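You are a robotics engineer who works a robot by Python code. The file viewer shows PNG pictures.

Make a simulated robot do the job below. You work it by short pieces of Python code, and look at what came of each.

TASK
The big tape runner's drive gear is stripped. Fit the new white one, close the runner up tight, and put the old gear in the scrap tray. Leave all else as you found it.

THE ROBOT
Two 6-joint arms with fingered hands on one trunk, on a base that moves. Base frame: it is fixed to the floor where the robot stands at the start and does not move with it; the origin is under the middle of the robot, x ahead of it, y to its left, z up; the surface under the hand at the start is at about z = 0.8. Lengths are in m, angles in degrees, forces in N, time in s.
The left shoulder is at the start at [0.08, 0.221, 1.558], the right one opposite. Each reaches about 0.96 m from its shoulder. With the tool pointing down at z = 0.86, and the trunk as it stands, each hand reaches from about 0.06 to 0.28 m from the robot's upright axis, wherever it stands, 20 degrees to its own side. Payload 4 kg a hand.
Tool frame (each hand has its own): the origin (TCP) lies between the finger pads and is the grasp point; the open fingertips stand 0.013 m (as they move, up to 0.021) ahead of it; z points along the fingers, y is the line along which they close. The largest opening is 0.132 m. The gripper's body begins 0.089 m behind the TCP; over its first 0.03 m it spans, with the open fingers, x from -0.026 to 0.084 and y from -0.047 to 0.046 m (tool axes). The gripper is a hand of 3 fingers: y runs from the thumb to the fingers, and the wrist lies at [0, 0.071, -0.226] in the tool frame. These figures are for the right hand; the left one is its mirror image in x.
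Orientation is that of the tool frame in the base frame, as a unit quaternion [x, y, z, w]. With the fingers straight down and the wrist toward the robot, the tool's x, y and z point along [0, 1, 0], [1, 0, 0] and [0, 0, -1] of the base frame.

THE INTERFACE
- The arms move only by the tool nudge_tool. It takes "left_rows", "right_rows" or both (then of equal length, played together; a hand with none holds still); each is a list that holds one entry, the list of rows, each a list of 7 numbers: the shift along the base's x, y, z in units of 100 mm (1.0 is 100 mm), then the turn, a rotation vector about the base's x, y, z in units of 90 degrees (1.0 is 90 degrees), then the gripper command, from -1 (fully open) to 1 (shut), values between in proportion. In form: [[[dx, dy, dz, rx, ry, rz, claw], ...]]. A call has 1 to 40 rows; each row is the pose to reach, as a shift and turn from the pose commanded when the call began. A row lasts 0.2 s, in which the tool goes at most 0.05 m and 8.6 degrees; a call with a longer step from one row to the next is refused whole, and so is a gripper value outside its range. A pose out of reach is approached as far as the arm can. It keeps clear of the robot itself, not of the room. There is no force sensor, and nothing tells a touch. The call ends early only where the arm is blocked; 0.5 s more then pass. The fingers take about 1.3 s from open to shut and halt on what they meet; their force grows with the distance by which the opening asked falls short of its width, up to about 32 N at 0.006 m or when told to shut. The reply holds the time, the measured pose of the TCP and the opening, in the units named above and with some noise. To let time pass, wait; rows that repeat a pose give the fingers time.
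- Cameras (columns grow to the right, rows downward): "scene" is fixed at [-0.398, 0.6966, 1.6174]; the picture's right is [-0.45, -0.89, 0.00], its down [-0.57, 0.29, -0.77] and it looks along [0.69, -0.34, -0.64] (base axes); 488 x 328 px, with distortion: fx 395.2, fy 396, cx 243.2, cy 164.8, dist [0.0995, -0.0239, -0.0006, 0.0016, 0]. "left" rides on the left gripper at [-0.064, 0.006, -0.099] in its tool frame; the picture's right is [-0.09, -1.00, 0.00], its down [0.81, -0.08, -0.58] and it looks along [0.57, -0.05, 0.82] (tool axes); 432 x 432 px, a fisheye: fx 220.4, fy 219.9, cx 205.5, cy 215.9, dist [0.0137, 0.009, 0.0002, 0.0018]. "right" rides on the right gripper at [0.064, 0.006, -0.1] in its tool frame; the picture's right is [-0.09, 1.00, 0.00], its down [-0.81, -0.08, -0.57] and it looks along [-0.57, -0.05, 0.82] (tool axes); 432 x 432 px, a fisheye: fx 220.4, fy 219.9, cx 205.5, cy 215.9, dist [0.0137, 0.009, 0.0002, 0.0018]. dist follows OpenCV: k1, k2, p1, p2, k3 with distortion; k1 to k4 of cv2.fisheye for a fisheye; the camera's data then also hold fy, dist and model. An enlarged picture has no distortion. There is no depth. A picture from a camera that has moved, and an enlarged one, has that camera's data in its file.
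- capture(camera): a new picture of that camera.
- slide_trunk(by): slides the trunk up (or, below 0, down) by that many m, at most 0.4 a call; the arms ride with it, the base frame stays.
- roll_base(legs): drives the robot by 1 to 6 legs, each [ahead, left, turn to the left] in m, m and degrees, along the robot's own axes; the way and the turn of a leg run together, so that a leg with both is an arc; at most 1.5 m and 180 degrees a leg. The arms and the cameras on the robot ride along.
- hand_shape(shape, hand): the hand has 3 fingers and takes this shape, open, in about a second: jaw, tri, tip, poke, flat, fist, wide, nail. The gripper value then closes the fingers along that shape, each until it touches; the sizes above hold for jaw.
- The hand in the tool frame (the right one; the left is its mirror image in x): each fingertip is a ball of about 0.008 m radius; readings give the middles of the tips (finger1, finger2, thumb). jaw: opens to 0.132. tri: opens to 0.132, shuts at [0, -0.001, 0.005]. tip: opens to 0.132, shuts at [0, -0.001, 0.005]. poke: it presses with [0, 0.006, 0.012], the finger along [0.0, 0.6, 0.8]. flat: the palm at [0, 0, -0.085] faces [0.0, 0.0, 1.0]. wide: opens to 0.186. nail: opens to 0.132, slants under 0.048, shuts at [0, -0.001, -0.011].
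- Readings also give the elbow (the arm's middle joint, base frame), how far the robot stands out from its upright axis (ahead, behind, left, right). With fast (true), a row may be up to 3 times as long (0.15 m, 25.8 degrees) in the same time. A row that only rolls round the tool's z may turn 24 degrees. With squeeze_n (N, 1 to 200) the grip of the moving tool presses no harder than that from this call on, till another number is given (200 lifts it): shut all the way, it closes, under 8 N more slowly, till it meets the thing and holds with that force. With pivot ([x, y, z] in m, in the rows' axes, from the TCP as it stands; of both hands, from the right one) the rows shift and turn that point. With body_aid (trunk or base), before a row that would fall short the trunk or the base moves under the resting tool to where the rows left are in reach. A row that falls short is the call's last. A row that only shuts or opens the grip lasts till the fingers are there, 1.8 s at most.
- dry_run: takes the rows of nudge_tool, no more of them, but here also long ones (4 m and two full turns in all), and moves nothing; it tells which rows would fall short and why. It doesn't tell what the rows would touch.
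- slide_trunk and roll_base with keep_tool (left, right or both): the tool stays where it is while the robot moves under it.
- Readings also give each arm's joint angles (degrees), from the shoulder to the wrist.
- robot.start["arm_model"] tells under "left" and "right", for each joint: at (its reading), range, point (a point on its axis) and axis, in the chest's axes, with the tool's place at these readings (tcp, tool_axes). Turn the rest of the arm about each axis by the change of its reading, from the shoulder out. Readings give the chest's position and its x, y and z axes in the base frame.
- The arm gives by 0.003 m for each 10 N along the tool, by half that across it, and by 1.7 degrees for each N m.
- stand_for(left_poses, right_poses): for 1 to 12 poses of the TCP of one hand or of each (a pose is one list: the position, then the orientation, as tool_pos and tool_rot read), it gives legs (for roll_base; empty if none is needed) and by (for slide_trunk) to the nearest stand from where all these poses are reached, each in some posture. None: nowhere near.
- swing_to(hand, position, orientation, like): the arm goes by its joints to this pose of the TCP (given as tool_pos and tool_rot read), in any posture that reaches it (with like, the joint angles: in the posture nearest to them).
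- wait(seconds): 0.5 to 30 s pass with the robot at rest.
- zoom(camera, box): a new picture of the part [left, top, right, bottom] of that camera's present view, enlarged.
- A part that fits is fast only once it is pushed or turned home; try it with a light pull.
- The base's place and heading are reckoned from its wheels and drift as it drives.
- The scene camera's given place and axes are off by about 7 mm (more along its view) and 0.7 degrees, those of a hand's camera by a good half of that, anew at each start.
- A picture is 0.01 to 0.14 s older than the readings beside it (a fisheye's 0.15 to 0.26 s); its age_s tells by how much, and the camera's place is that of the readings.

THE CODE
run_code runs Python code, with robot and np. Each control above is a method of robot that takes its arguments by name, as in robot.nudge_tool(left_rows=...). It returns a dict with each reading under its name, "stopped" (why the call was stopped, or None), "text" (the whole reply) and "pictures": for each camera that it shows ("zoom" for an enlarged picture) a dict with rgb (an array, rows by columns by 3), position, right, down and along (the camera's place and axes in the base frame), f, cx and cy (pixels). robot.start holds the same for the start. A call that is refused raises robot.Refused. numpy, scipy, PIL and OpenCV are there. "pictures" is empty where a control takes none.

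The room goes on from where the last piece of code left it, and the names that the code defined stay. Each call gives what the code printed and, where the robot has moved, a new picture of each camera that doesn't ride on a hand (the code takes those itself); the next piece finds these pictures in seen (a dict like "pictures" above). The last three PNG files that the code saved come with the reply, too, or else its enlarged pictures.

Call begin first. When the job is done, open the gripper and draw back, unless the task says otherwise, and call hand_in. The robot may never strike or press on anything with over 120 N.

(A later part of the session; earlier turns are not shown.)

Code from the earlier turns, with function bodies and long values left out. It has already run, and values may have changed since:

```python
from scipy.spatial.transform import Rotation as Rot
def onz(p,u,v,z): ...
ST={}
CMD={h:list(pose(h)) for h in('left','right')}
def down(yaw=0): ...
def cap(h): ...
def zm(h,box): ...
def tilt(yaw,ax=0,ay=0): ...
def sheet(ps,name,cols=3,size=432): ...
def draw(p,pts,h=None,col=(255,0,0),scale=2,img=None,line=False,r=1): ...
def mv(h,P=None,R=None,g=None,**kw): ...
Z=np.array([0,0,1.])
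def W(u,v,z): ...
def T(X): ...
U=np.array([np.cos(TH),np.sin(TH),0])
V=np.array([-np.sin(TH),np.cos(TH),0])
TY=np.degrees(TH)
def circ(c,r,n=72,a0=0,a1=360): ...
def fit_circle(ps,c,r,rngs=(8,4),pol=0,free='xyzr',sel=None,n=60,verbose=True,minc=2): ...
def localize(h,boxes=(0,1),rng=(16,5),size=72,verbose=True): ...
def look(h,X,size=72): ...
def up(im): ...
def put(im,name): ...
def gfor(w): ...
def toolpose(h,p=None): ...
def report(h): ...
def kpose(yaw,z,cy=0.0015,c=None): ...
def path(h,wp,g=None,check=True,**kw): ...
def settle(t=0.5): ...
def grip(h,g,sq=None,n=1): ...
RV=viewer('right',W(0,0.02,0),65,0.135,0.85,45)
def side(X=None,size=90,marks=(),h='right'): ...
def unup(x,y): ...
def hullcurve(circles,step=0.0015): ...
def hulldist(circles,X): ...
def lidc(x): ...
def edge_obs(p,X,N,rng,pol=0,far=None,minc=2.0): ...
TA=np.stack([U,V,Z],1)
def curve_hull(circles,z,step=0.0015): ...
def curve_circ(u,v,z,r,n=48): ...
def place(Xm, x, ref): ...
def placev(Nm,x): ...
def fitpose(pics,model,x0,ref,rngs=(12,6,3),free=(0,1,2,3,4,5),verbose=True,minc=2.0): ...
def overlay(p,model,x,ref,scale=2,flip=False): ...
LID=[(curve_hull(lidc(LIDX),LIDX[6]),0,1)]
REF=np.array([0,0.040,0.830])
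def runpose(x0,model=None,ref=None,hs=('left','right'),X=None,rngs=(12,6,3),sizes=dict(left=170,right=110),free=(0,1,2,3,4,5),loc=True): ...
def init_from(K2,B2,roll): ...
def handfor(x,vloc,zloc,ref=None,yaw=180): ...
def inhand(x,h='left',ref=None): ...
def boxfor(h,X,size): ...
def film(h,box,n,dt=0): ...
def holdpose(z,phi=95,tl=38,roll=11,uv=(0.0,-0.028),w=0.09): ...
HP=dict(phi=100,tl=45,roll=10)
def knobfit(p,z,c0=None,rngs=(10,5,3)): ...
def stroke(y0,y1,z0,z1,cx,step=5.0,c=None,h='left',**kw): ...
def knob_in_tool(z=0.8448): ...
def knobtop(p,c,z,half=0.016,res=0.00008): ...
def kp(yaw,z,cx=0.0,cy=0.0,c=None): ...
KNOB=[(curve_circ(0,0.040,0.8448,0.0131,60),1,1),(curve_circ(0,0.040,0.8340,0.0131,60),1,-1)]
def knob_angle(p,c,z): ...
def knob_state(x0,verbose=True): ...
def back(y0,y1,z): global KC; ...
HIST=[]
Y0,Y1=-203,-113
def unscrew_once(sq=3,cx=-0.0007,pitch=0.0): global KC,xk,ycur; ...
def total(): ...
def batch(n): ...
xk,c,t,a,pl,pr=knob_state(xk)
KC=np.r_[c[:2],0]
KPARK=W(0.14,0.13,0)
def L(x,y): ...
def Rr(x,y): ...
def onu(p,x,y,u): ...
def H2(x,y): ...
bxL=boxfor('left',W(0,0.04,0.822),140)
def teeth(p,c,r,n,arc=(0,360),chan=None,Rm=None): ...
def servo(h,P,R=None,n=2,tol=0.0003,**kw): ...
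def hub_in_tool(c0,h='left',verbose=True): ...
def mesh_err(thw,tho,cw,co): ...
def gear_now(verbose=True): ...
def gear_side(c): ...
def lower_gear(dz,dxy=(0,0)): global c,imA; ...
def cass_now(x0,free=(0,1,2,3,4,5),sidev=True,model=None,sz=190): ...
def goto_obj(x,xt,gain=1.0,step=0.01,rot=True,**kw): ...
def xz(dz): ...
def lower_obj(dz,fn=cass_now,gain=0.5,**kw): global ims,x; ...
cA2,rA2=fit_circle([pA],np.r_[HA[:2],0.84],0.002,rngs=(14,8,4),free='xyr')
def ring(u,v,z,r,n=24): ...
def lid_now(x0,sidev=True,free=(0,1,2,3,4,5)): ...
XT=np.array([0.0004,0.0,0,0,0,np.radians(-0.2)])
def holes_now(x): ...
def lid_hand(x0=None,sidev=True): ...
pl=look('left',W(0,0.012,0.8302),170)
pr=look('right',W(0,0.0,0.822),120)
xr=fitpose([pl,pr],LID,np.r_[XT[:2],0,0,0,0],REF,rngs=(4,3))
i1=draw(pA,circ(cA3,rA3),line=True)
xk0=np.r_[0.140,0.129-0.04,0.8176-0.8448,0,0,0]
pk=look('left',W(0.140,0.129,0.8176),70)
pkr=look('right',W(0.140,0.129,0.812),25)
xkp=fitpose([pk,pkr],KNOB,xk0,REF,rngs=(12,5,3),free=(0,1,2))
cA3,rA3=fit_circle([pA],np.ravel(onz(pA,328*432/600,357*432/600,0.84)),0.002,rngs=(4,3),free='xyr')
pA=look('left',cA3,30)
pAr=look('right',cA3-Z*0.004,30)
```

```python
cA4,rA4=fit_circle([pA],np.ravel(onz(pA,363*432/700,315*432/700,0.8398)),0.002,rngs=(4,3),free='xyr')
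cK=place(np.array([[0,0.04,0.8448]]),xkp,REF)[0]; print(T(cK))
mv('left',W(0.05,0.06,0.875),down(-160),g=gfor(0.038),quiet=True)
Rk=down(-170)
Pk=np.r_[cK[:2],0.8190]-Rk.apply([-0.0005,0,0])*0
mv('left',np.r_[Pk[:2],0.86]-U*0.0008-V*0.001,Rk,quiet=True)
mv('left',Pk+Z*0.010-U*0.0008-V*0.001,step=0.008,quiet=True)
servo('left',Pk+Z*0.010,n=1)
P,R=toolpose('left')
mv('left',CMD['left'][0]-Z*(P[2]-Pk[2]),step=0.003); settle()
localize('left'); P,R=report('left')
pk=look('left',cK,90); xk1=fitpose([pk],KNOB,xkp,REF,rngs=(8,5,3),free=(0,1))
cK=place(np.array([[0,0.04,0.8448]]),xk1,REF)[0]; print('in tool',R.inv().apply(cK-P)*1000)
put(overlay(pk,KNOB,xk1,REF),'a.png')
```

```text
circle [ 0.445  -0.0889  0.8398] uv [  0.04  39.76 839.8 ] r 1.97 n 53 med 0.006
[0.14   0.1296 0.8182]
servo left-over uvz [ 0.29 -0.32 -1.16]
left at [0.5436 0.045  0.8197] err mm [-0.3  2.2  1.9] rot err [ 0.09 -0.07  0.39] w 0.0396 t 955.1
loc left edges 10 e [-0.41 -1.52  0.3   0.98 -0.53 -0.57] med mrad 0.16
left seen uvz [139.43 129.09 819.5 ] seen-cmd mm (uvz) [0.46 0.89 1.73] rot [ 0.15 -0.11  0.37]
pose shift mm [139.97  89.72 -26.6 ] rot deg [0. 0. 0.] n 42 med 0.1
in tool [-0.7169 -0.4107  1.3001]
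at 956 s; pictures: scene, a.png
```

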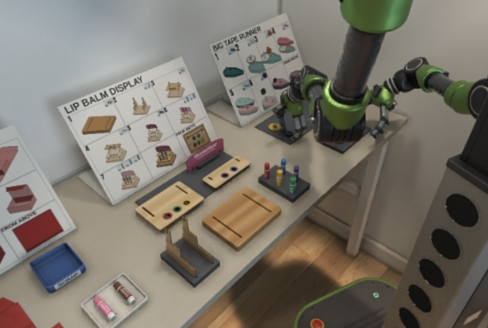

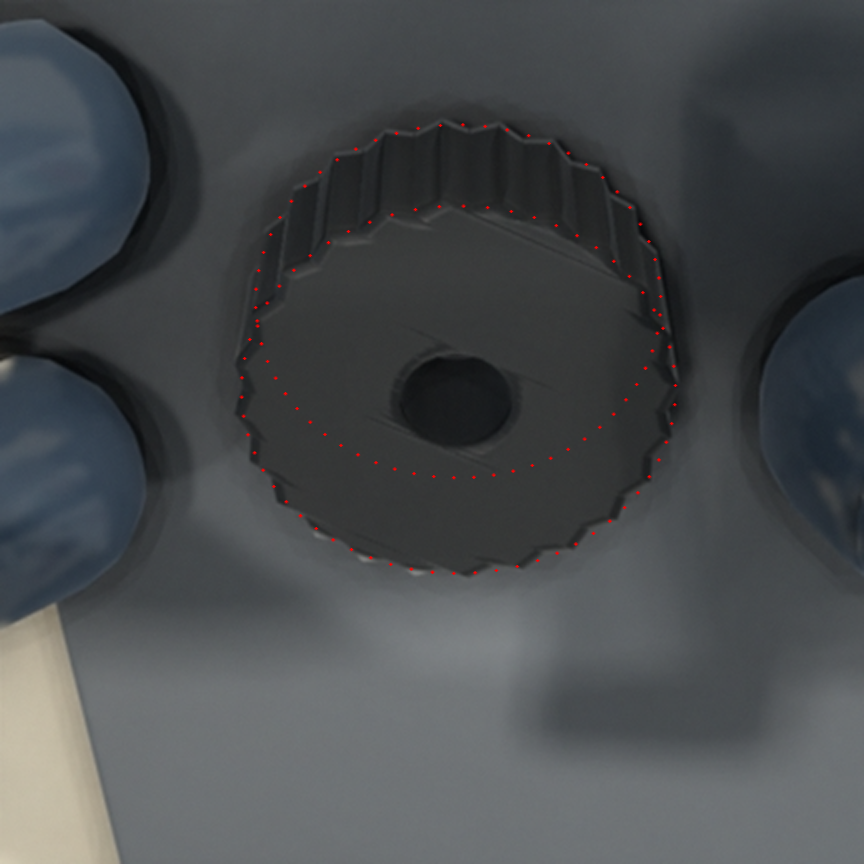

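```python
grip('left',1,3); settle()
def knob_now(x0,free=(0,1,2,3,4),sz=60,usel=True):
    localize('left',verbose=False); localize('right',verbose=False)
    c=place(np.array([[0,0.04,0.8448]]),x0,REF)[0]
    pl=look('left',c,90); pr=look('right',c-Z*0.008,sz)
    x=fitpose([pl,pr] if usel else [pl],KNOB,x0,REF,rngs=(10,5,3),free=free)
    c=place(np.array([[0,0.04,0.8448]]),x,REF)[0]; P,R=toolpose('left')
    ax=Rot.from_rotvec(x[3:]).apply([0,0,1.])@TA.T
    print('  top',(T(c)*1000).round(2),'in tool',(R.inv().apply(c-P)*1000).round(2),'axis in tool',np.degrees(R.inv().apply(ax)[:2]).round(2),'hand err',((P-CMD['left'][0])@TA*1000).round(1),ST['left_grip_width'])
    return x,c,[overlay(pl,KNOB,x,REF),overlay(pr,KNOB,x,REF,flip=True)]
pa=zm('left',bxL)
mv('left',CMD['left'][0]+Z*0.006,step=0.002,quiet=True); settle()
pb=zm('left',bxL); print(ST['left_grip_width'],ST['left_fingertips'])
x0=xk1.copy(); x0[2]+=0.006
x,c,ims=knob_now(x0,free=(0,1,2),sz=30)
sheet([pa,pb]+ims,'a.png',2,700)
```

```text
left grip 0.0206 [[-0.0126, 0.0186, 0.0043], [0.0121, 0.0191, 0.005], [0.0002, -0.0176, 0.0039]] None
0.0198 [[-0.0114, 0.0187, 0.0052], [0.0125, 0.0186, 0.005], [0.0002, -0.0176, 0.0039]]
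pose shift mm [138.76  89.77 -19.8 ] rot deg [0. 0. 0.] n 30 med 0.153
  top [138.76 129.77 825.  ] in tool [-1.26  0.47  0.31] axis in tool [-0.16 -0.12] hand err [0.  0.2 1.5] 0.0198
at 959 s; pictures: scene, a.png
```

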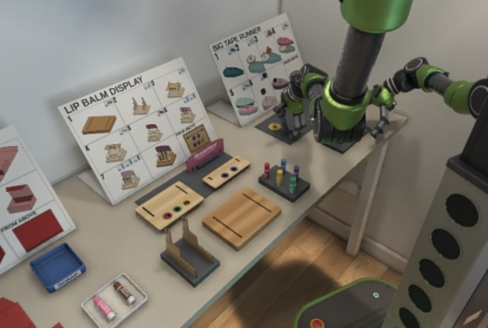

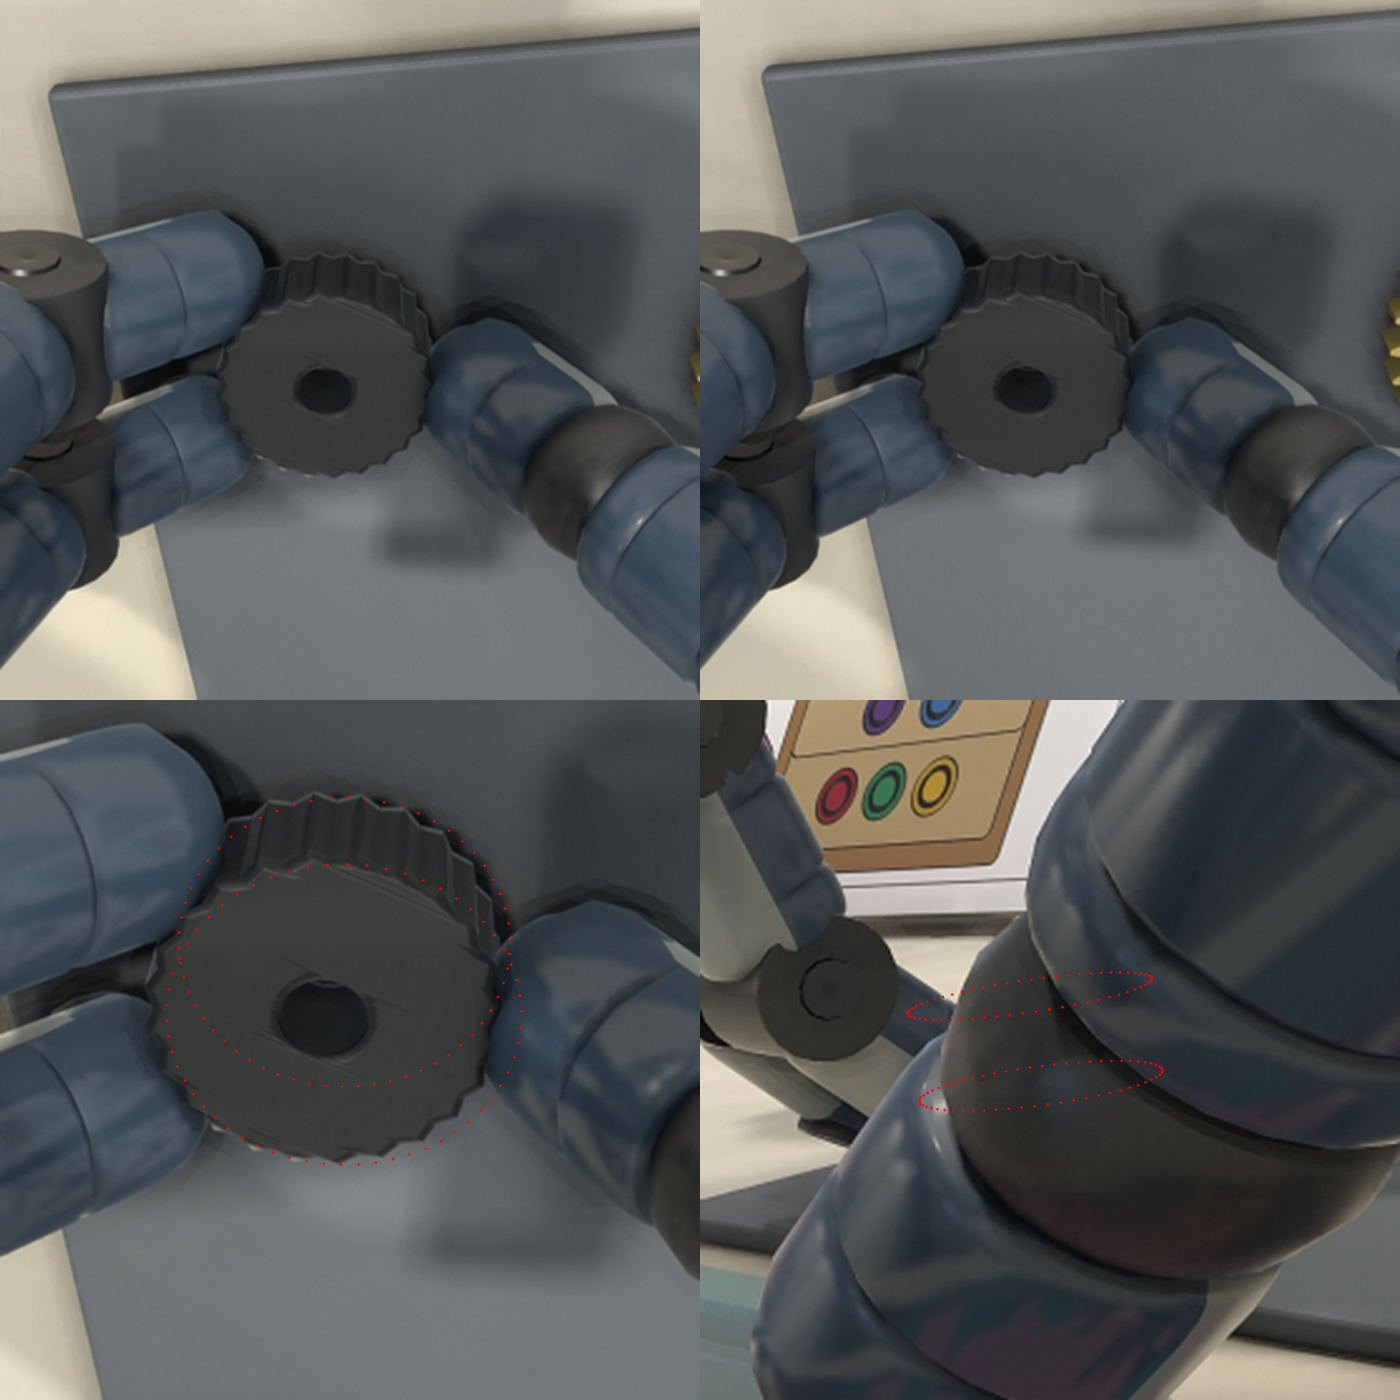

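```python
P,R=toolpose('left'); c0=P+R.apply([-0.0007,0.0022,0.0013])
pl=look('left',c0,90); ck,rk=fit_circle([pl],c0,0.003,rngs=(10,5,3),free='xyr'); tK=R.inv().apply(ck-P); print('in tool',tK*1000)
i0=draw(pl,circ(ck,rk),line=True); i0=draw(pl,circ(ck,0.0131),img=i0,line=True)
mv('left',np.r_[CMD['left'][0][:2],0.868],step=0.012,quiet=True)
R1=down(Y1); Pt=np.r_[cA4[:2],0.859]-R1.apply(tK)
mv('left',np.r_[Pt[:2],0.868],R1,step=0.02,astep=6,quiet=True)
mv('left',Pt-Z*0.0015,step=0.005); settle()
localize('left',verbose=False); P,R=toolpose('left'); c=P+R.apply(tK); x0=np.r_[T(c)-[0,0.04,0.8448],0,0,0]
x,c,ims=knob_now(x0,free=(0,1,2),sz=44)
pr=look('right',np.r_[cA4[:2],0.846],44)
sheet([i0]+ims+[up(draw(pr,circ(cA4,0.002),line=True))],'a.png',2,800)
```

```text
circle [0.5417 0.0435 0.824 ] uv [137.21 129.59 824.01] r 3.38 n 57 med 0.035
in tool [-0.81    1.9673  1.3008]
left at [ 0.4487 -0.0859  0.8587] err mm [ 2.1  1.6 -0.1] rot err [ 0.11 -0.02  0.4 ] w 0.0198 t 963.9
pose shift mm [ 2.34 -0.54 12.79] rot deg [0. 0. 0.] n 50 med 0.109
  top [  2.34  39.46 857.59] in tool [-0.22  1.76  2.16] axis in tool [ 0.03 -0.06] hand err [ 1.7 -0.   1. ] 0.0198
at 964 s; pictures: scene, a.png
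```

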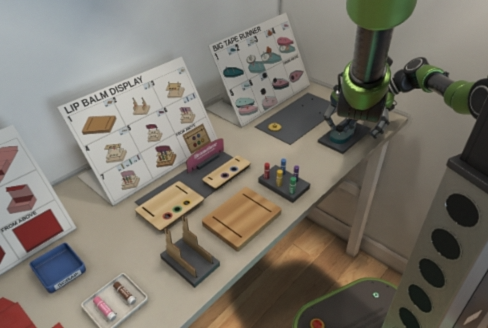

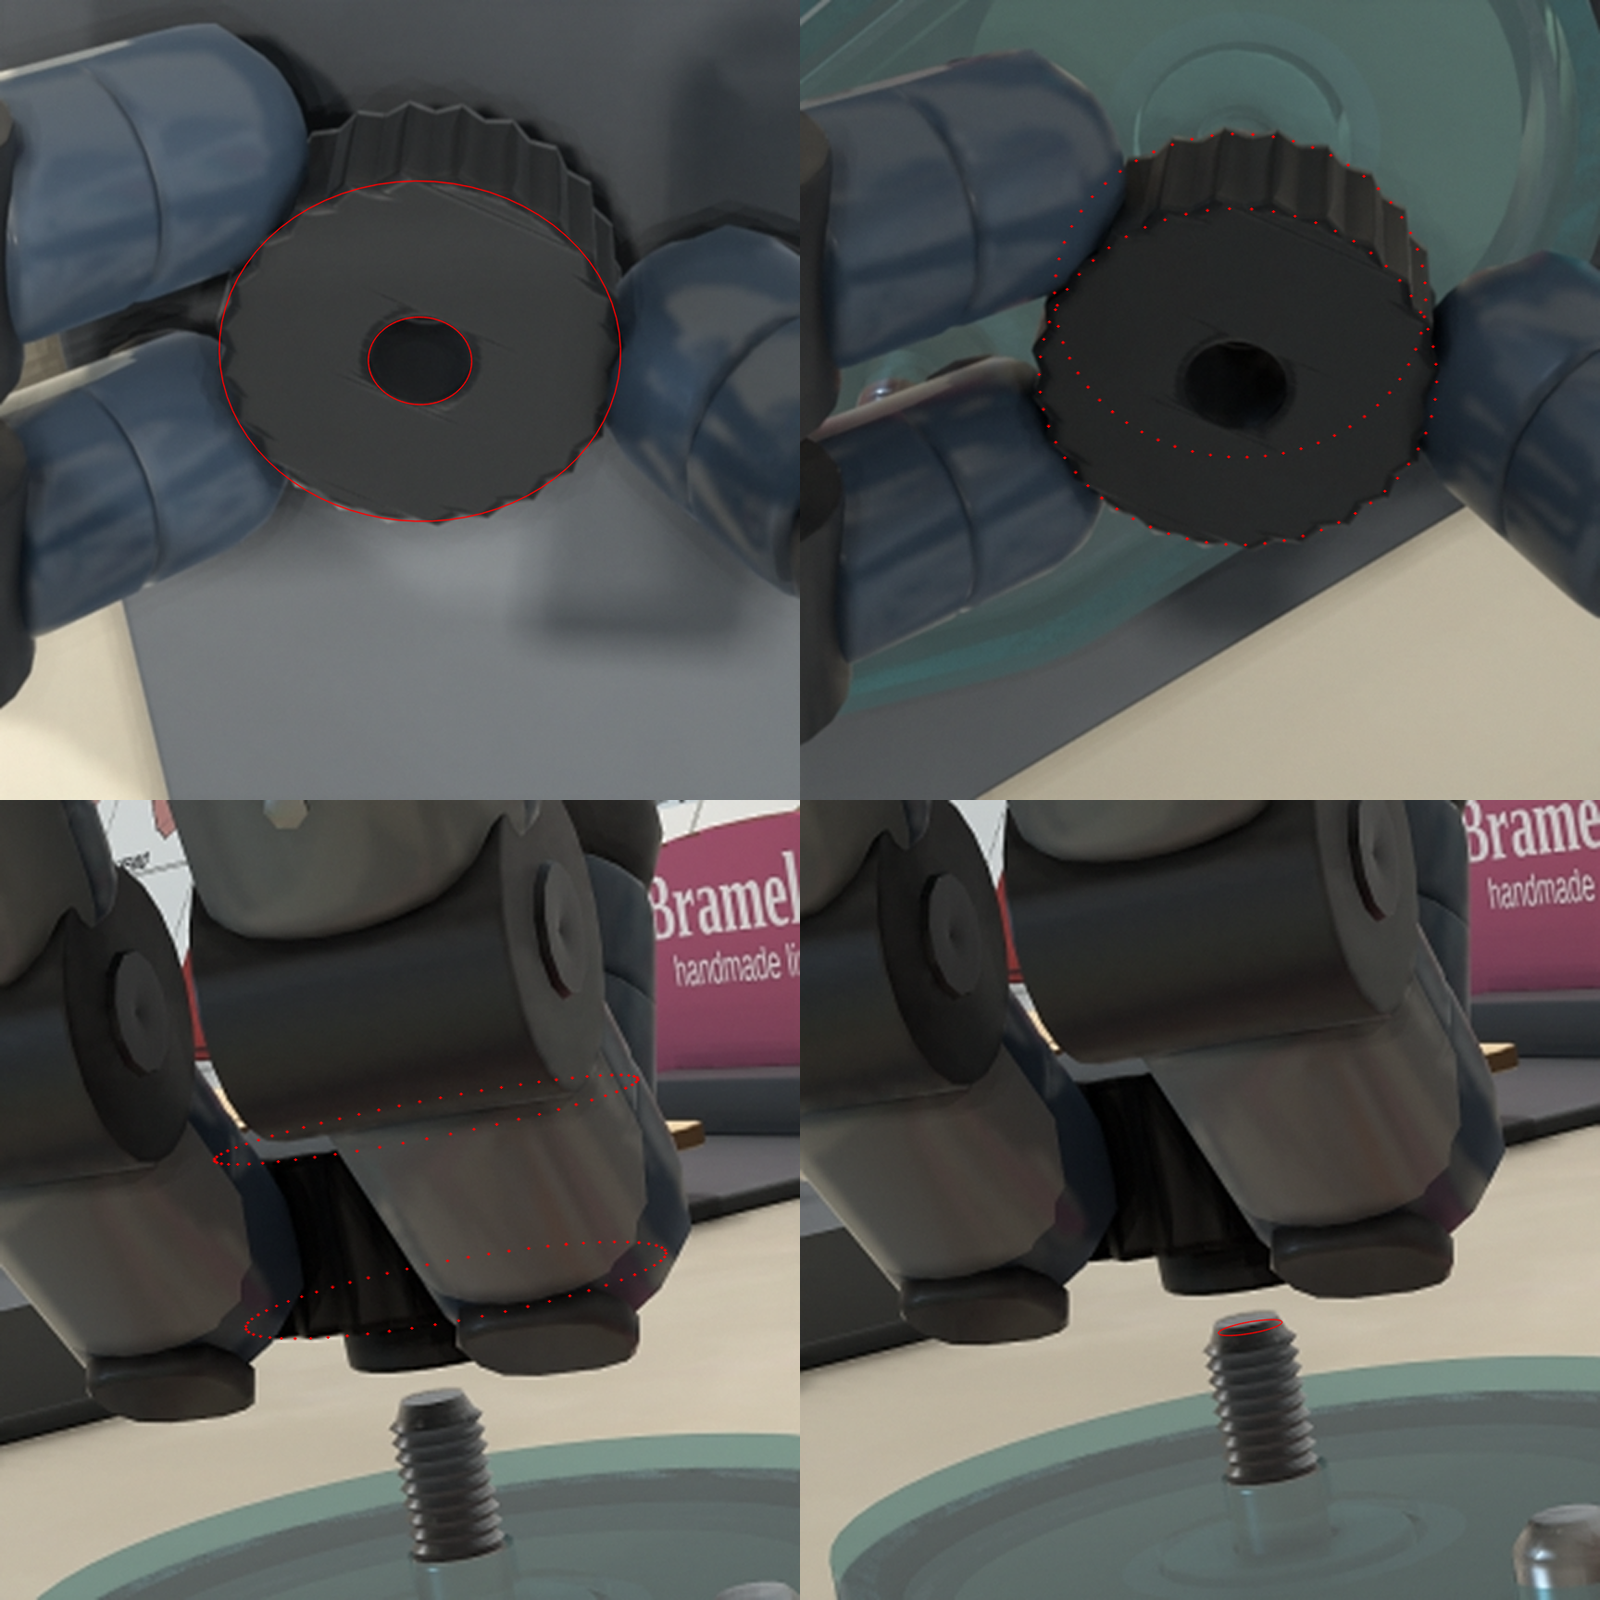

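```python
tK=np.array([-0.00025,0.00185,0.0021])
def kgo(y0,y1,c0,c1,step=6,t=None):
    t=tK if t is None else t
    n=max(1,int(np.ceil(abs(y1-y0)/step)))
    return path('left',[((c0+(c1-c0)*i/n)-down(y0+(y1-y0)*i/n).apply(t),down(y0+(y1-y0)*i/n)) for i in range(1,n+1)])
cc_=CMD['left'][0]+CMD['left'][1].apply(tK)
c1=np.r_[cA4[:2],cc_[2]+0.0005]-U*0.001
kgo(Y1,Y0,cc_,c1); settle()
localize('left',verbose=False); P,R=toolpose('left'); c=P+R.apply(tK); x0=np.r_[T(c)-[0,0.04,0.8448],0,0,0]
x,c,ims=knob_now(x0,free=(0,1,2),sz=44)
x5,c5,ims5=knob_now(x,sz=44)
pr=look('right',np.r_[cA4[:2],0.846],44); im=draw(pr,circ(cA4,0.002),line=True); im=draw(pr,circ(c-Z*0.0146,0.006),img=im,line=True,col=(0,255,0))
sheet(ims+[ims5[1],up(im)],'a.png',2,800)
```

```text
pose shift mm [-0.67  0.68 14.51] rot deg [0. 0. 0.] n 64 med 0.105
  top [ -0.67  40.68 859.31] in tool [-0.39  1.99  1.81] axis in tool [ 0.27 -0.21] hand err [0.3 0.7 1.8] 0.0198
pose shift mm [-0.44  0.44 14.5 ] rot deg [-0.86 -0.54  0.  ] n 71 med 0.097
  top [ -0.58  40.66 859.3 ] in tool [-0.45  1.9   1.83] axis in tool [0.02 0.78] hand err [0.3 0.7 1.8] 0.0198
at 968 s; pictures: scene, a.png
```

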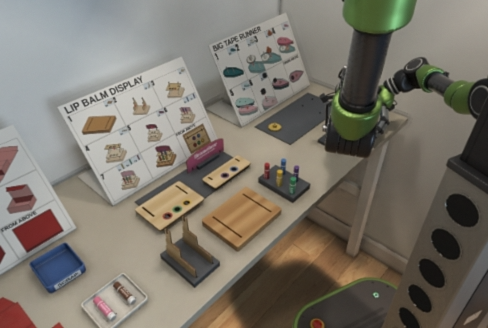

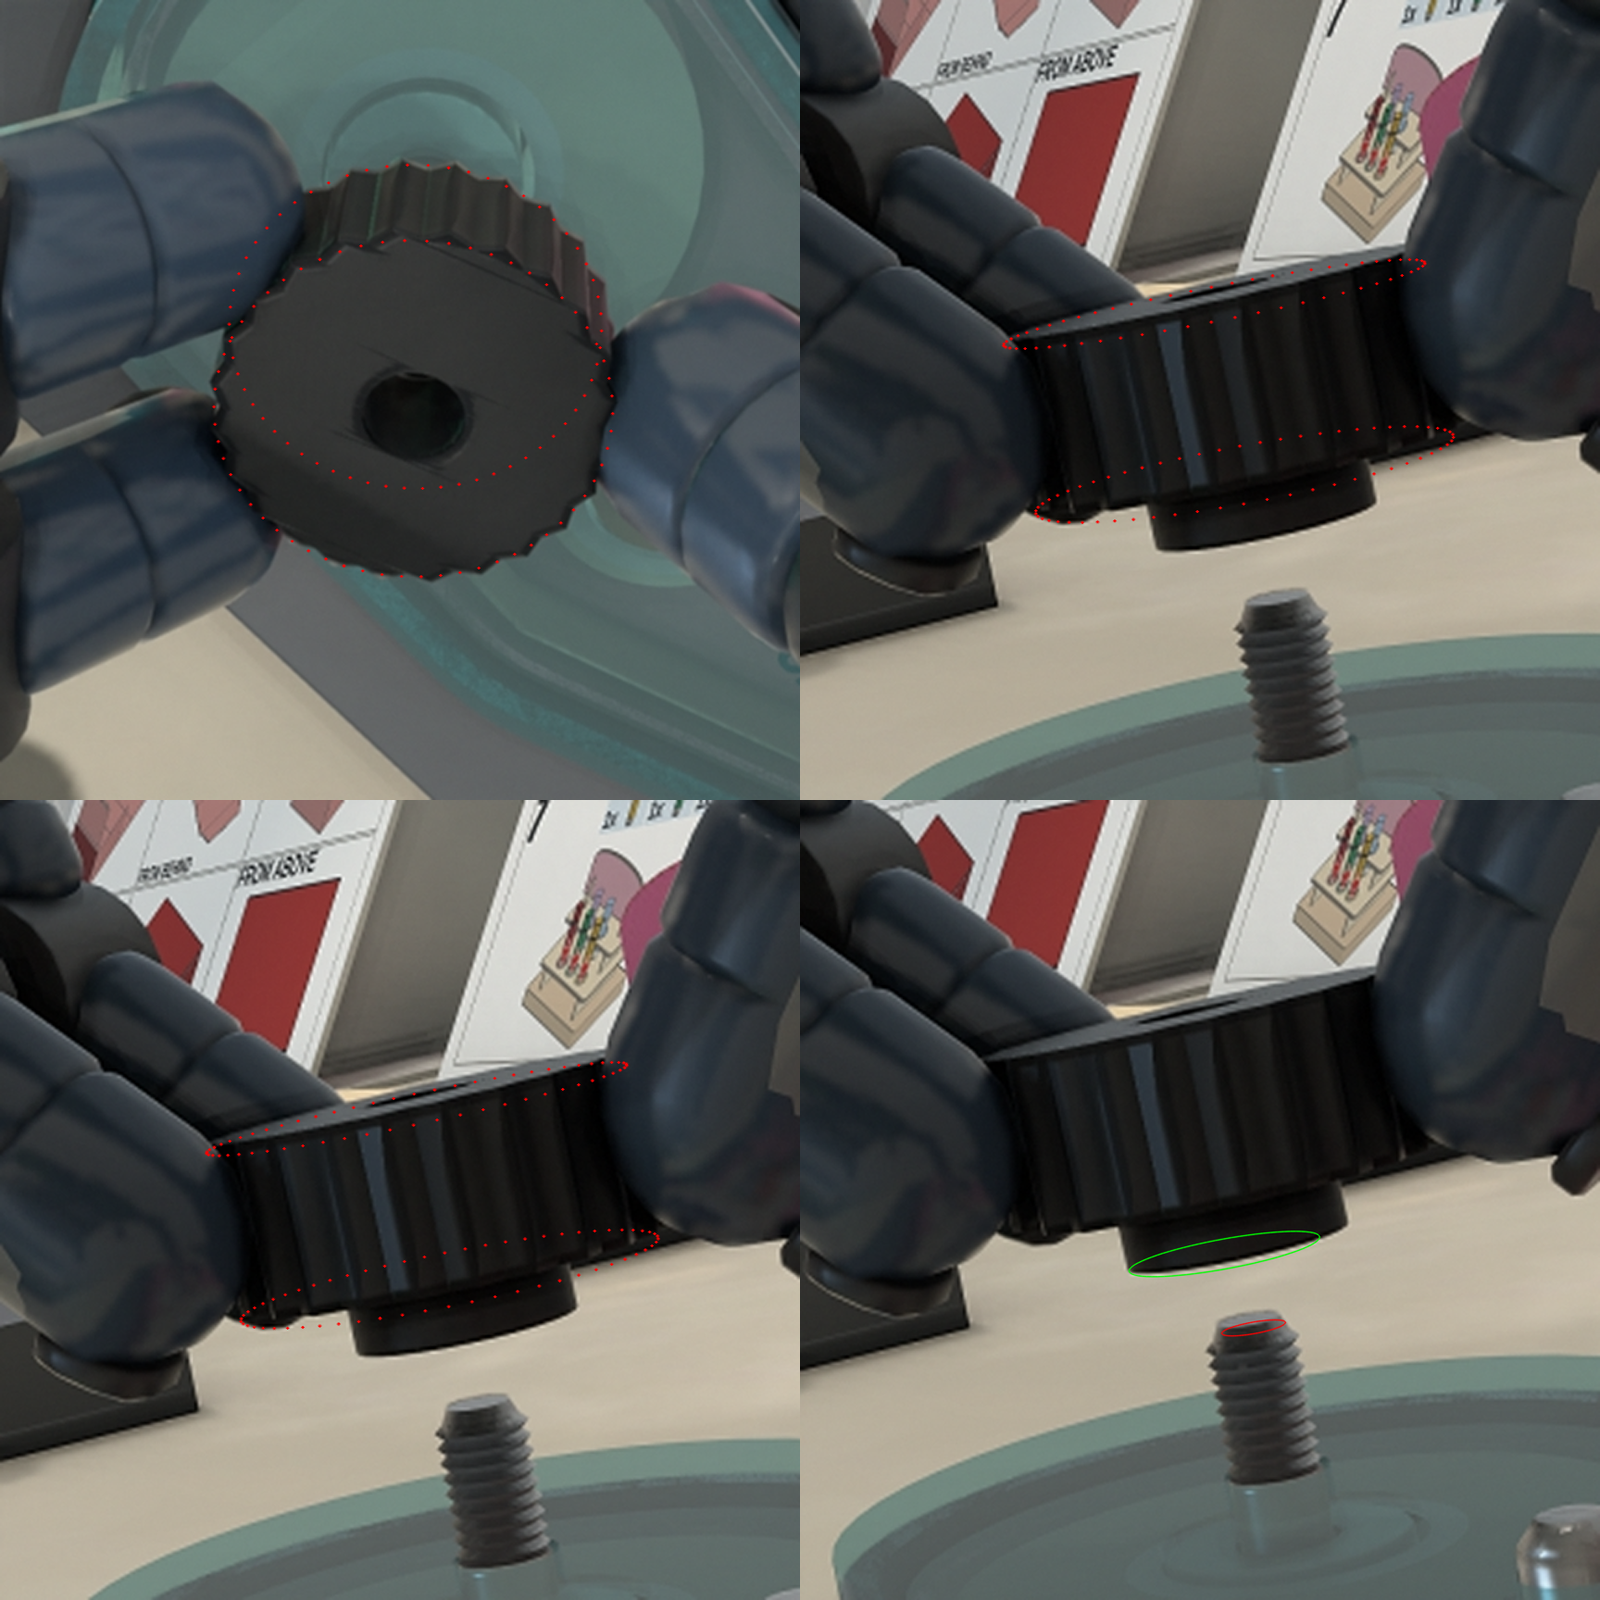

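```python
tK=np.array([-0.0004,0.0019,0.00185]); tB=np.array([-0.0004,0.0013,0.0165])
P,R=CMD['left']; b=P+R.apply(tB); Rn=tilt(Y0,-2,0)
RT=0.77*U-0.64*V; DP=0.64*U+0.77*V
mv('left',b-Rn.apply(tB)-RT*0.0002-DP*0.0002-Z*0.003,Rn,n=3,quiet=True); settle()
def kside():
    localize('left',verbose=False); localize('right',verbose=False); P,R=toolpose('left'); c=P+R.apply(tK); b=P+R.apply(tB); d=b-cA4
    print('top z',round(c[2],4),'collar vs post: right',round(d@RT*1000,2),'depth',round(d@DP*1000,2),'z',round(d[2]*1000,2),'hand err',((P-CMD['left'][0])@TA*1000).round(1),ST['left_grip_width'],ST['left_fingertips'])
    pr=look('right',np.r_[cA4[:2],0.843],40); im=draw(pr,circ(cA4,0.002),line=True); im=draw(pr,circ(b,0.007),img=im,line=True,col=(0,255,0)); im=draw(pr,np.array([np.r_[cA4[:2],0.825],np.r_[cA4[:2],0.862]]),img=im,line=True)
    pl=look('left',c,90); i0=draw(pl,circ(c,0.0034),line=True); i0=draw(pl,circ(c,0.0131),img=i0,line=True)
    return [i0,up(im)]
sheet(kside(),'a.png',2,864)
```

```text
top z 0.857 collar vs post: right -0.44 depth -0.05 z 2.51 hand err [0.4 0.6 2.5] 0.0198 [[-0.0111, 0.0188, 0.0062], [0.0125, 0.0186, 0.005], [0.0002, -0.0176, 0.0039]]
at 970 s; pictures: scene, a.png
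```

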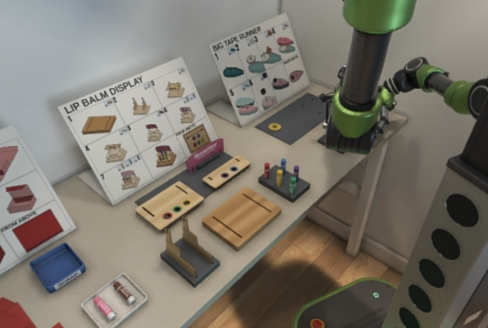

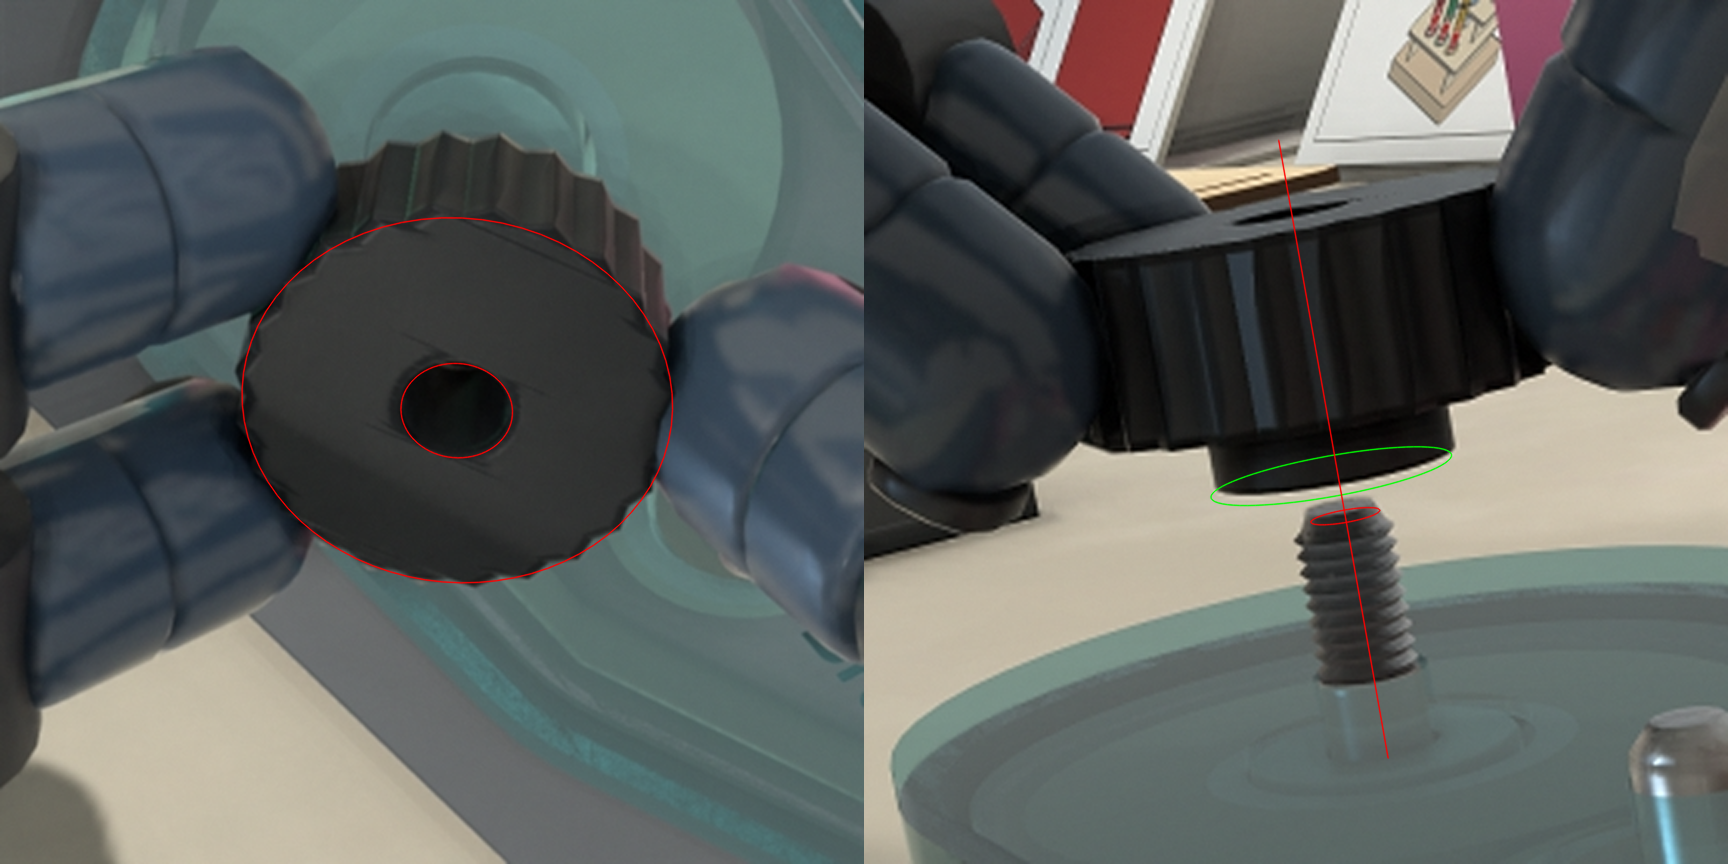

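```python
mv('left',CMD['left'][0]-Z*0.0048,step=0.0008,quiet=True,check=False); settle()
sheet(kside(),'a.png',2,864)
```

```text
top z 0.851 collar vs post: right -0.18 depth -0.29 z -3.44 hand err [0.5 0.2 1.4] 0.0198 [[-0.0111, 0.0188, 0.0062], [0.0125, 0.0186, 0.005], [0.0002, -0.0176, 0.0039]]
at 972 s; pictures: scene, a.png
```

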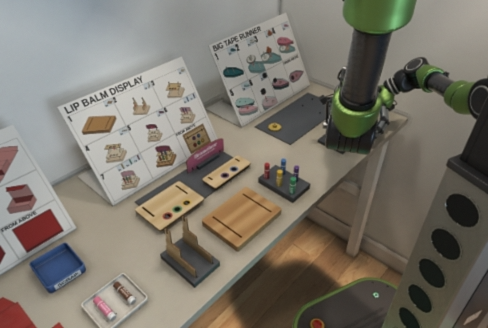

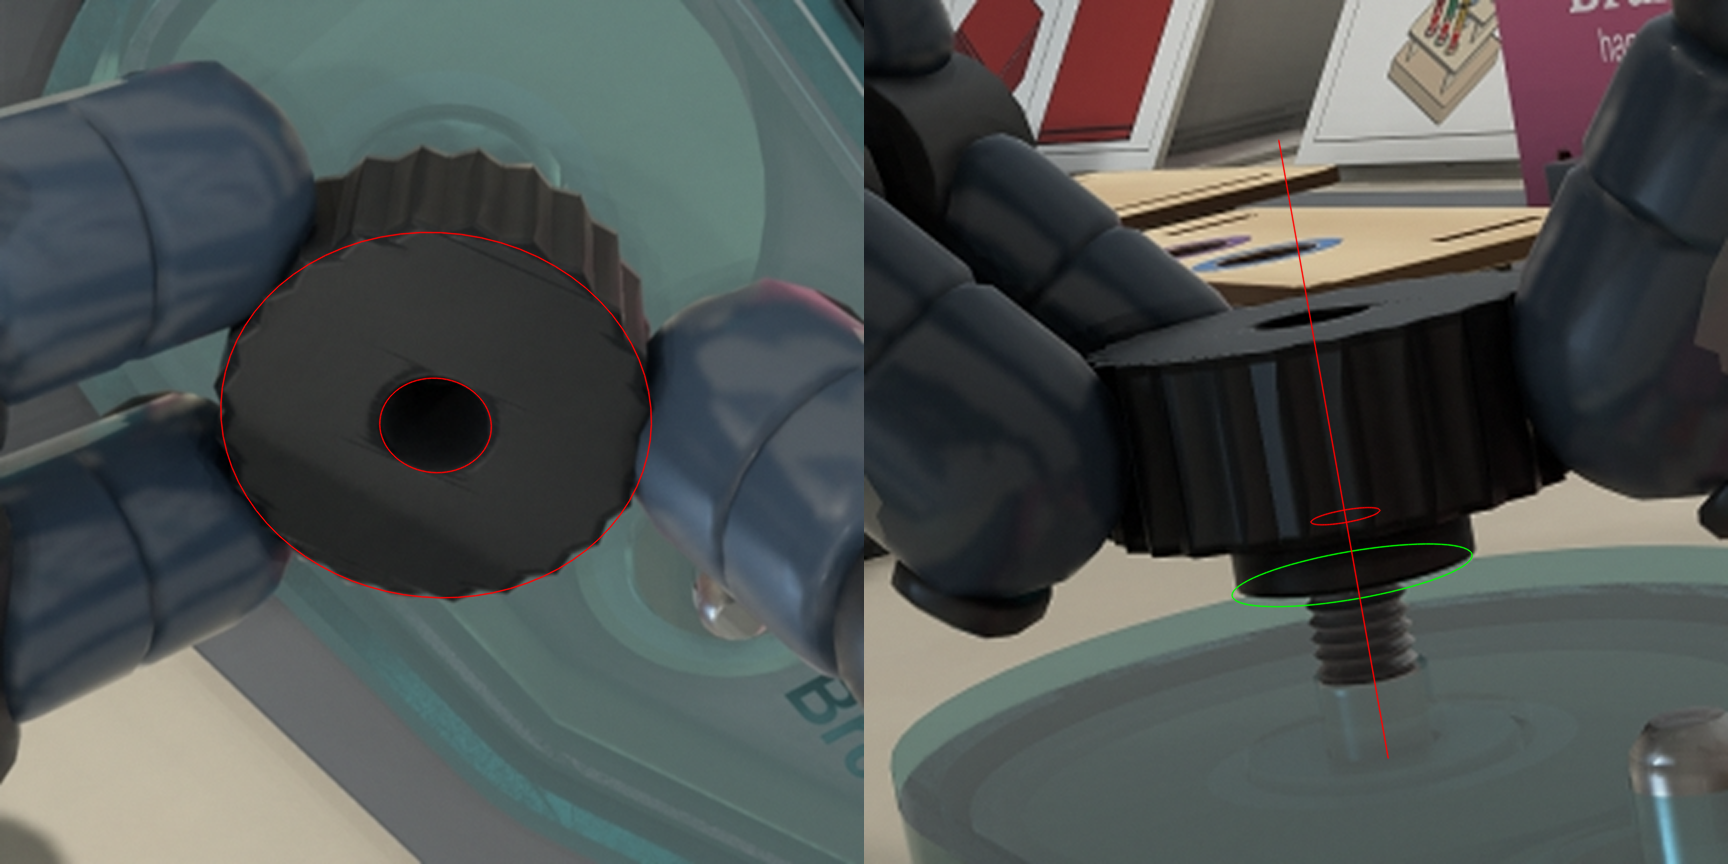

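```python
mv('left',CMD['left'][0]-Z*0.0030,step=0.0008,quiet=True,check=False); settle()
sheet(kside(),'a.png',2,864)
```

```text
top z 0.8481 collar vs post: right -0.61 depth -0.1 z -6.35 hand err [0.3 0.7 1.5] 0.0199 [[-0.0111, 0.0188, 0.0062], [0.0125, 0.0186, 0.005], [0.0002, -0.0176, 0.0039]]
at 973 s; pictures: scene, a.png
```

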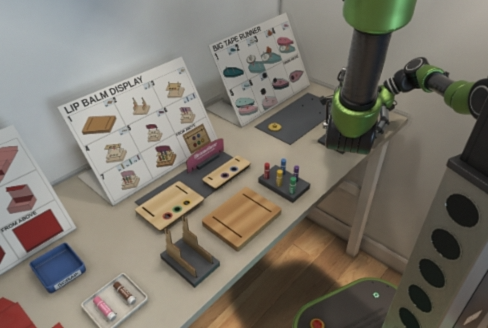

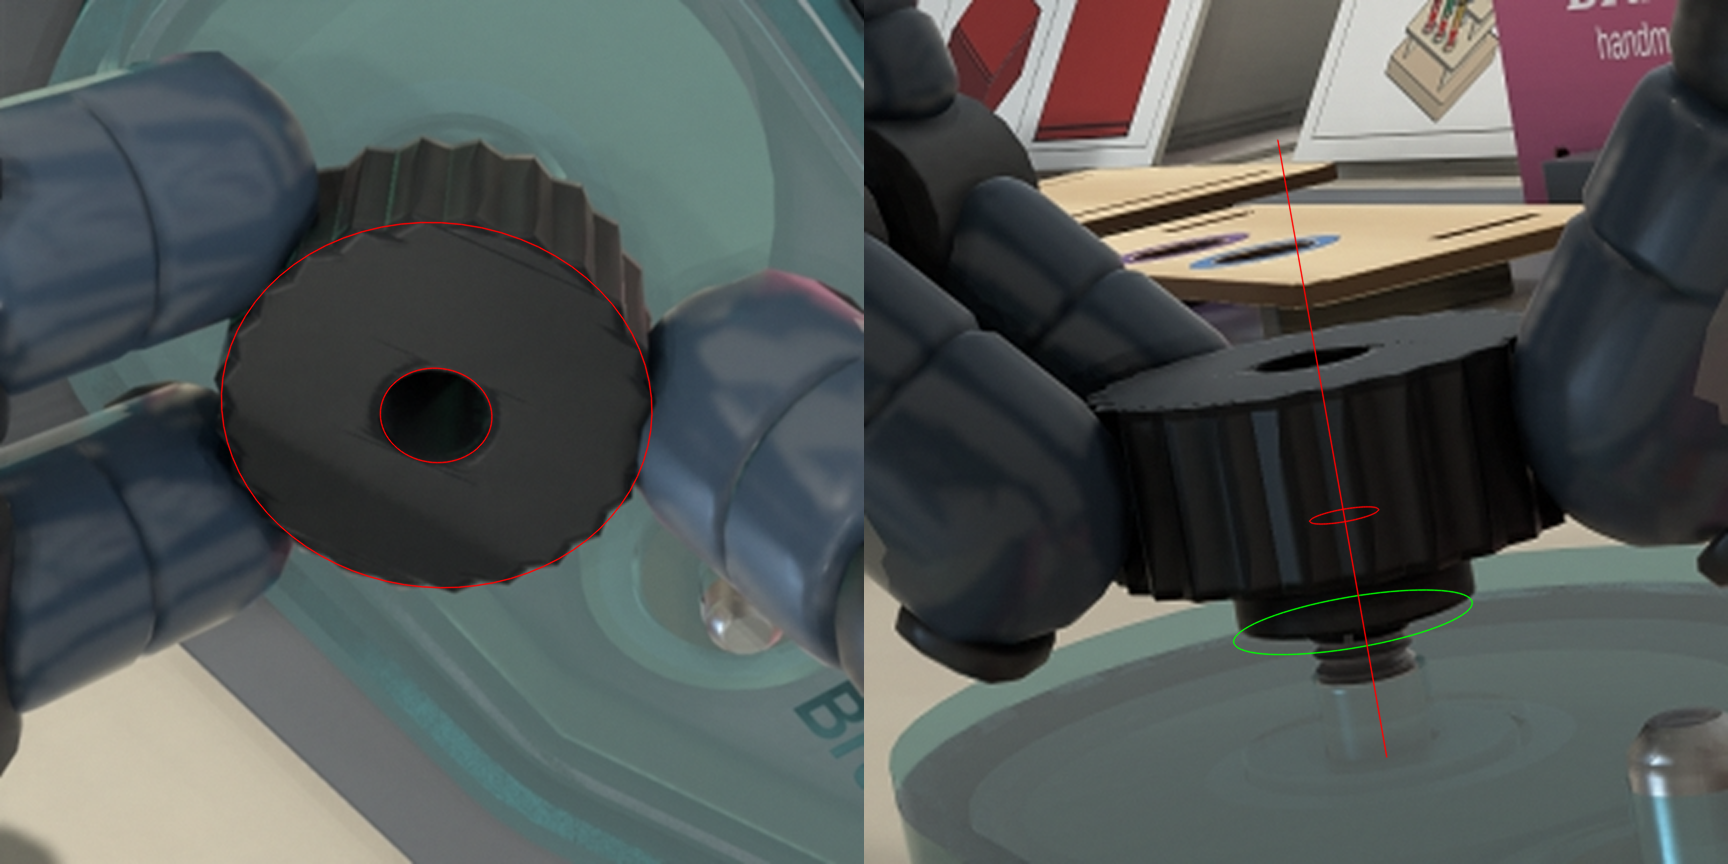

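```python
grip('left',gfor(0.038),3)
KC=np.r_[cA4[:2],0]; ycur=Y0
xk=np.r_[T(cA4)[0],T(cA4)[1]-0.04,0.0039,0,0,0]
SH=[]
def screw_once(sq=3,cx=-0.0004,press=0.0006,y1=None,y0=None,verbose=True):
    global xk,KC,ycur
    y1=Y1 if y1 is None else y1; y0=Y0 if y0 is None else y0
    z=0.8450+xk[2]
    # open hand back to the start of the stroke, looking at the knob from the clear side first
    if ycur==Y0:
        settle(); xk,c,t,a,pl,pr=knob_state(xk); KC=np.r_[c[:2],0]; SH.append((xk.copy(),a)); im=[overlay(pr,KNOB,xk,REF,flip=True),knobtop(pl,c,c[2])]
    z=0.8450+xk[2]
    back(ycur,y1,z)
    localize('left',verbose=False); P,R=toolpose('left'); c=KC+[0,0,0.8448+xk[2]]; t=R.inv().apply(c-P)
    Pc,Rc=CMD['left']; d=Rc.apply([t[0]-cx,t[1]-0.0005,0]); mv('left',np.r_[(Pc+d)[:2],z],n=1,quiet=True,check=False)
    off=CMD['left'][0]-kp(y1,z,cx)[0]
    grip('left',1,sq); n=int(np.ceil(abs(y1-y0)/6))
    path('left',[(kp(y1+(y0-y1)*i/n,z-press*min(1,i/3)-0.001*(y1-y0)/360*i/n,cx)[0]+off*(1-i/n)+OFF0*i/n,down(y1+(y0-y1)*i/n)) for i in range(1,n+1)])
    print('  end',ST['left_grip_width'],ST['left_fingertips'],'start in tool',(t*1000).round(1)); e=zm('left',bxL)
    grip('left',gfor(0.038)); ycur=y0; xk[2]-=0.0002
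    return im+[e]
mv('left',*kp(Y0,0.8450+xk[2]),n=2,quiet=True); settle()
localize('left',verbose=False); P,R=toolpose('left'); OFF0=-(P-CMD['left'][0]); OFF0[2]=0; print(OFF0@TA*1000)
ims=screw_once()
settle(); xk,c,t,a,pl,pr=knob_state(xk)
sheet(ims+[overlay(pr,KNOB,xk,REF,flip=True),knobtop(pl,c,c[2])],'a.png',3,600)
```

```text
left grip 0.0374 [[-0.0119, 0.0274, 0.0054], [0.0114, 0.0265, 0.0057], [0.0001, -0.0282, 0.0044]] None
[-0.3066 -0.635   0.    ]
knob uvz [-0.17  0.54  4.05] angle (27.0, 6.52300071221884) in tool [0.26 0.58 1.53]
left grip 0.0184 [[-0.012, 0.0175, 0.0064], [0.0115, 0.017, 0.0046], [0.0002, -0.019, 0.0037]] None
  end 0.0175 [[-0.012, 0.0175, 0.0064], [0.0115, 0.017, 0.0046], [-0.0004, -0.0205, 0.0041]] start in tool [-0.6 -0.4  2.6]
left grip 0.0359 [[-0.0123, 0.0271, 0.0054], [0.0117, 0.0268, 0.0059], [-0.0006, -0.0281, 0.0044]] None
knob uvz [-0.19  0.59  3.81] angle (121.0, 9.059357316816653) in tool [-0.02  0.05  1.55]
at 988 s; pictures: scene, a.png
```

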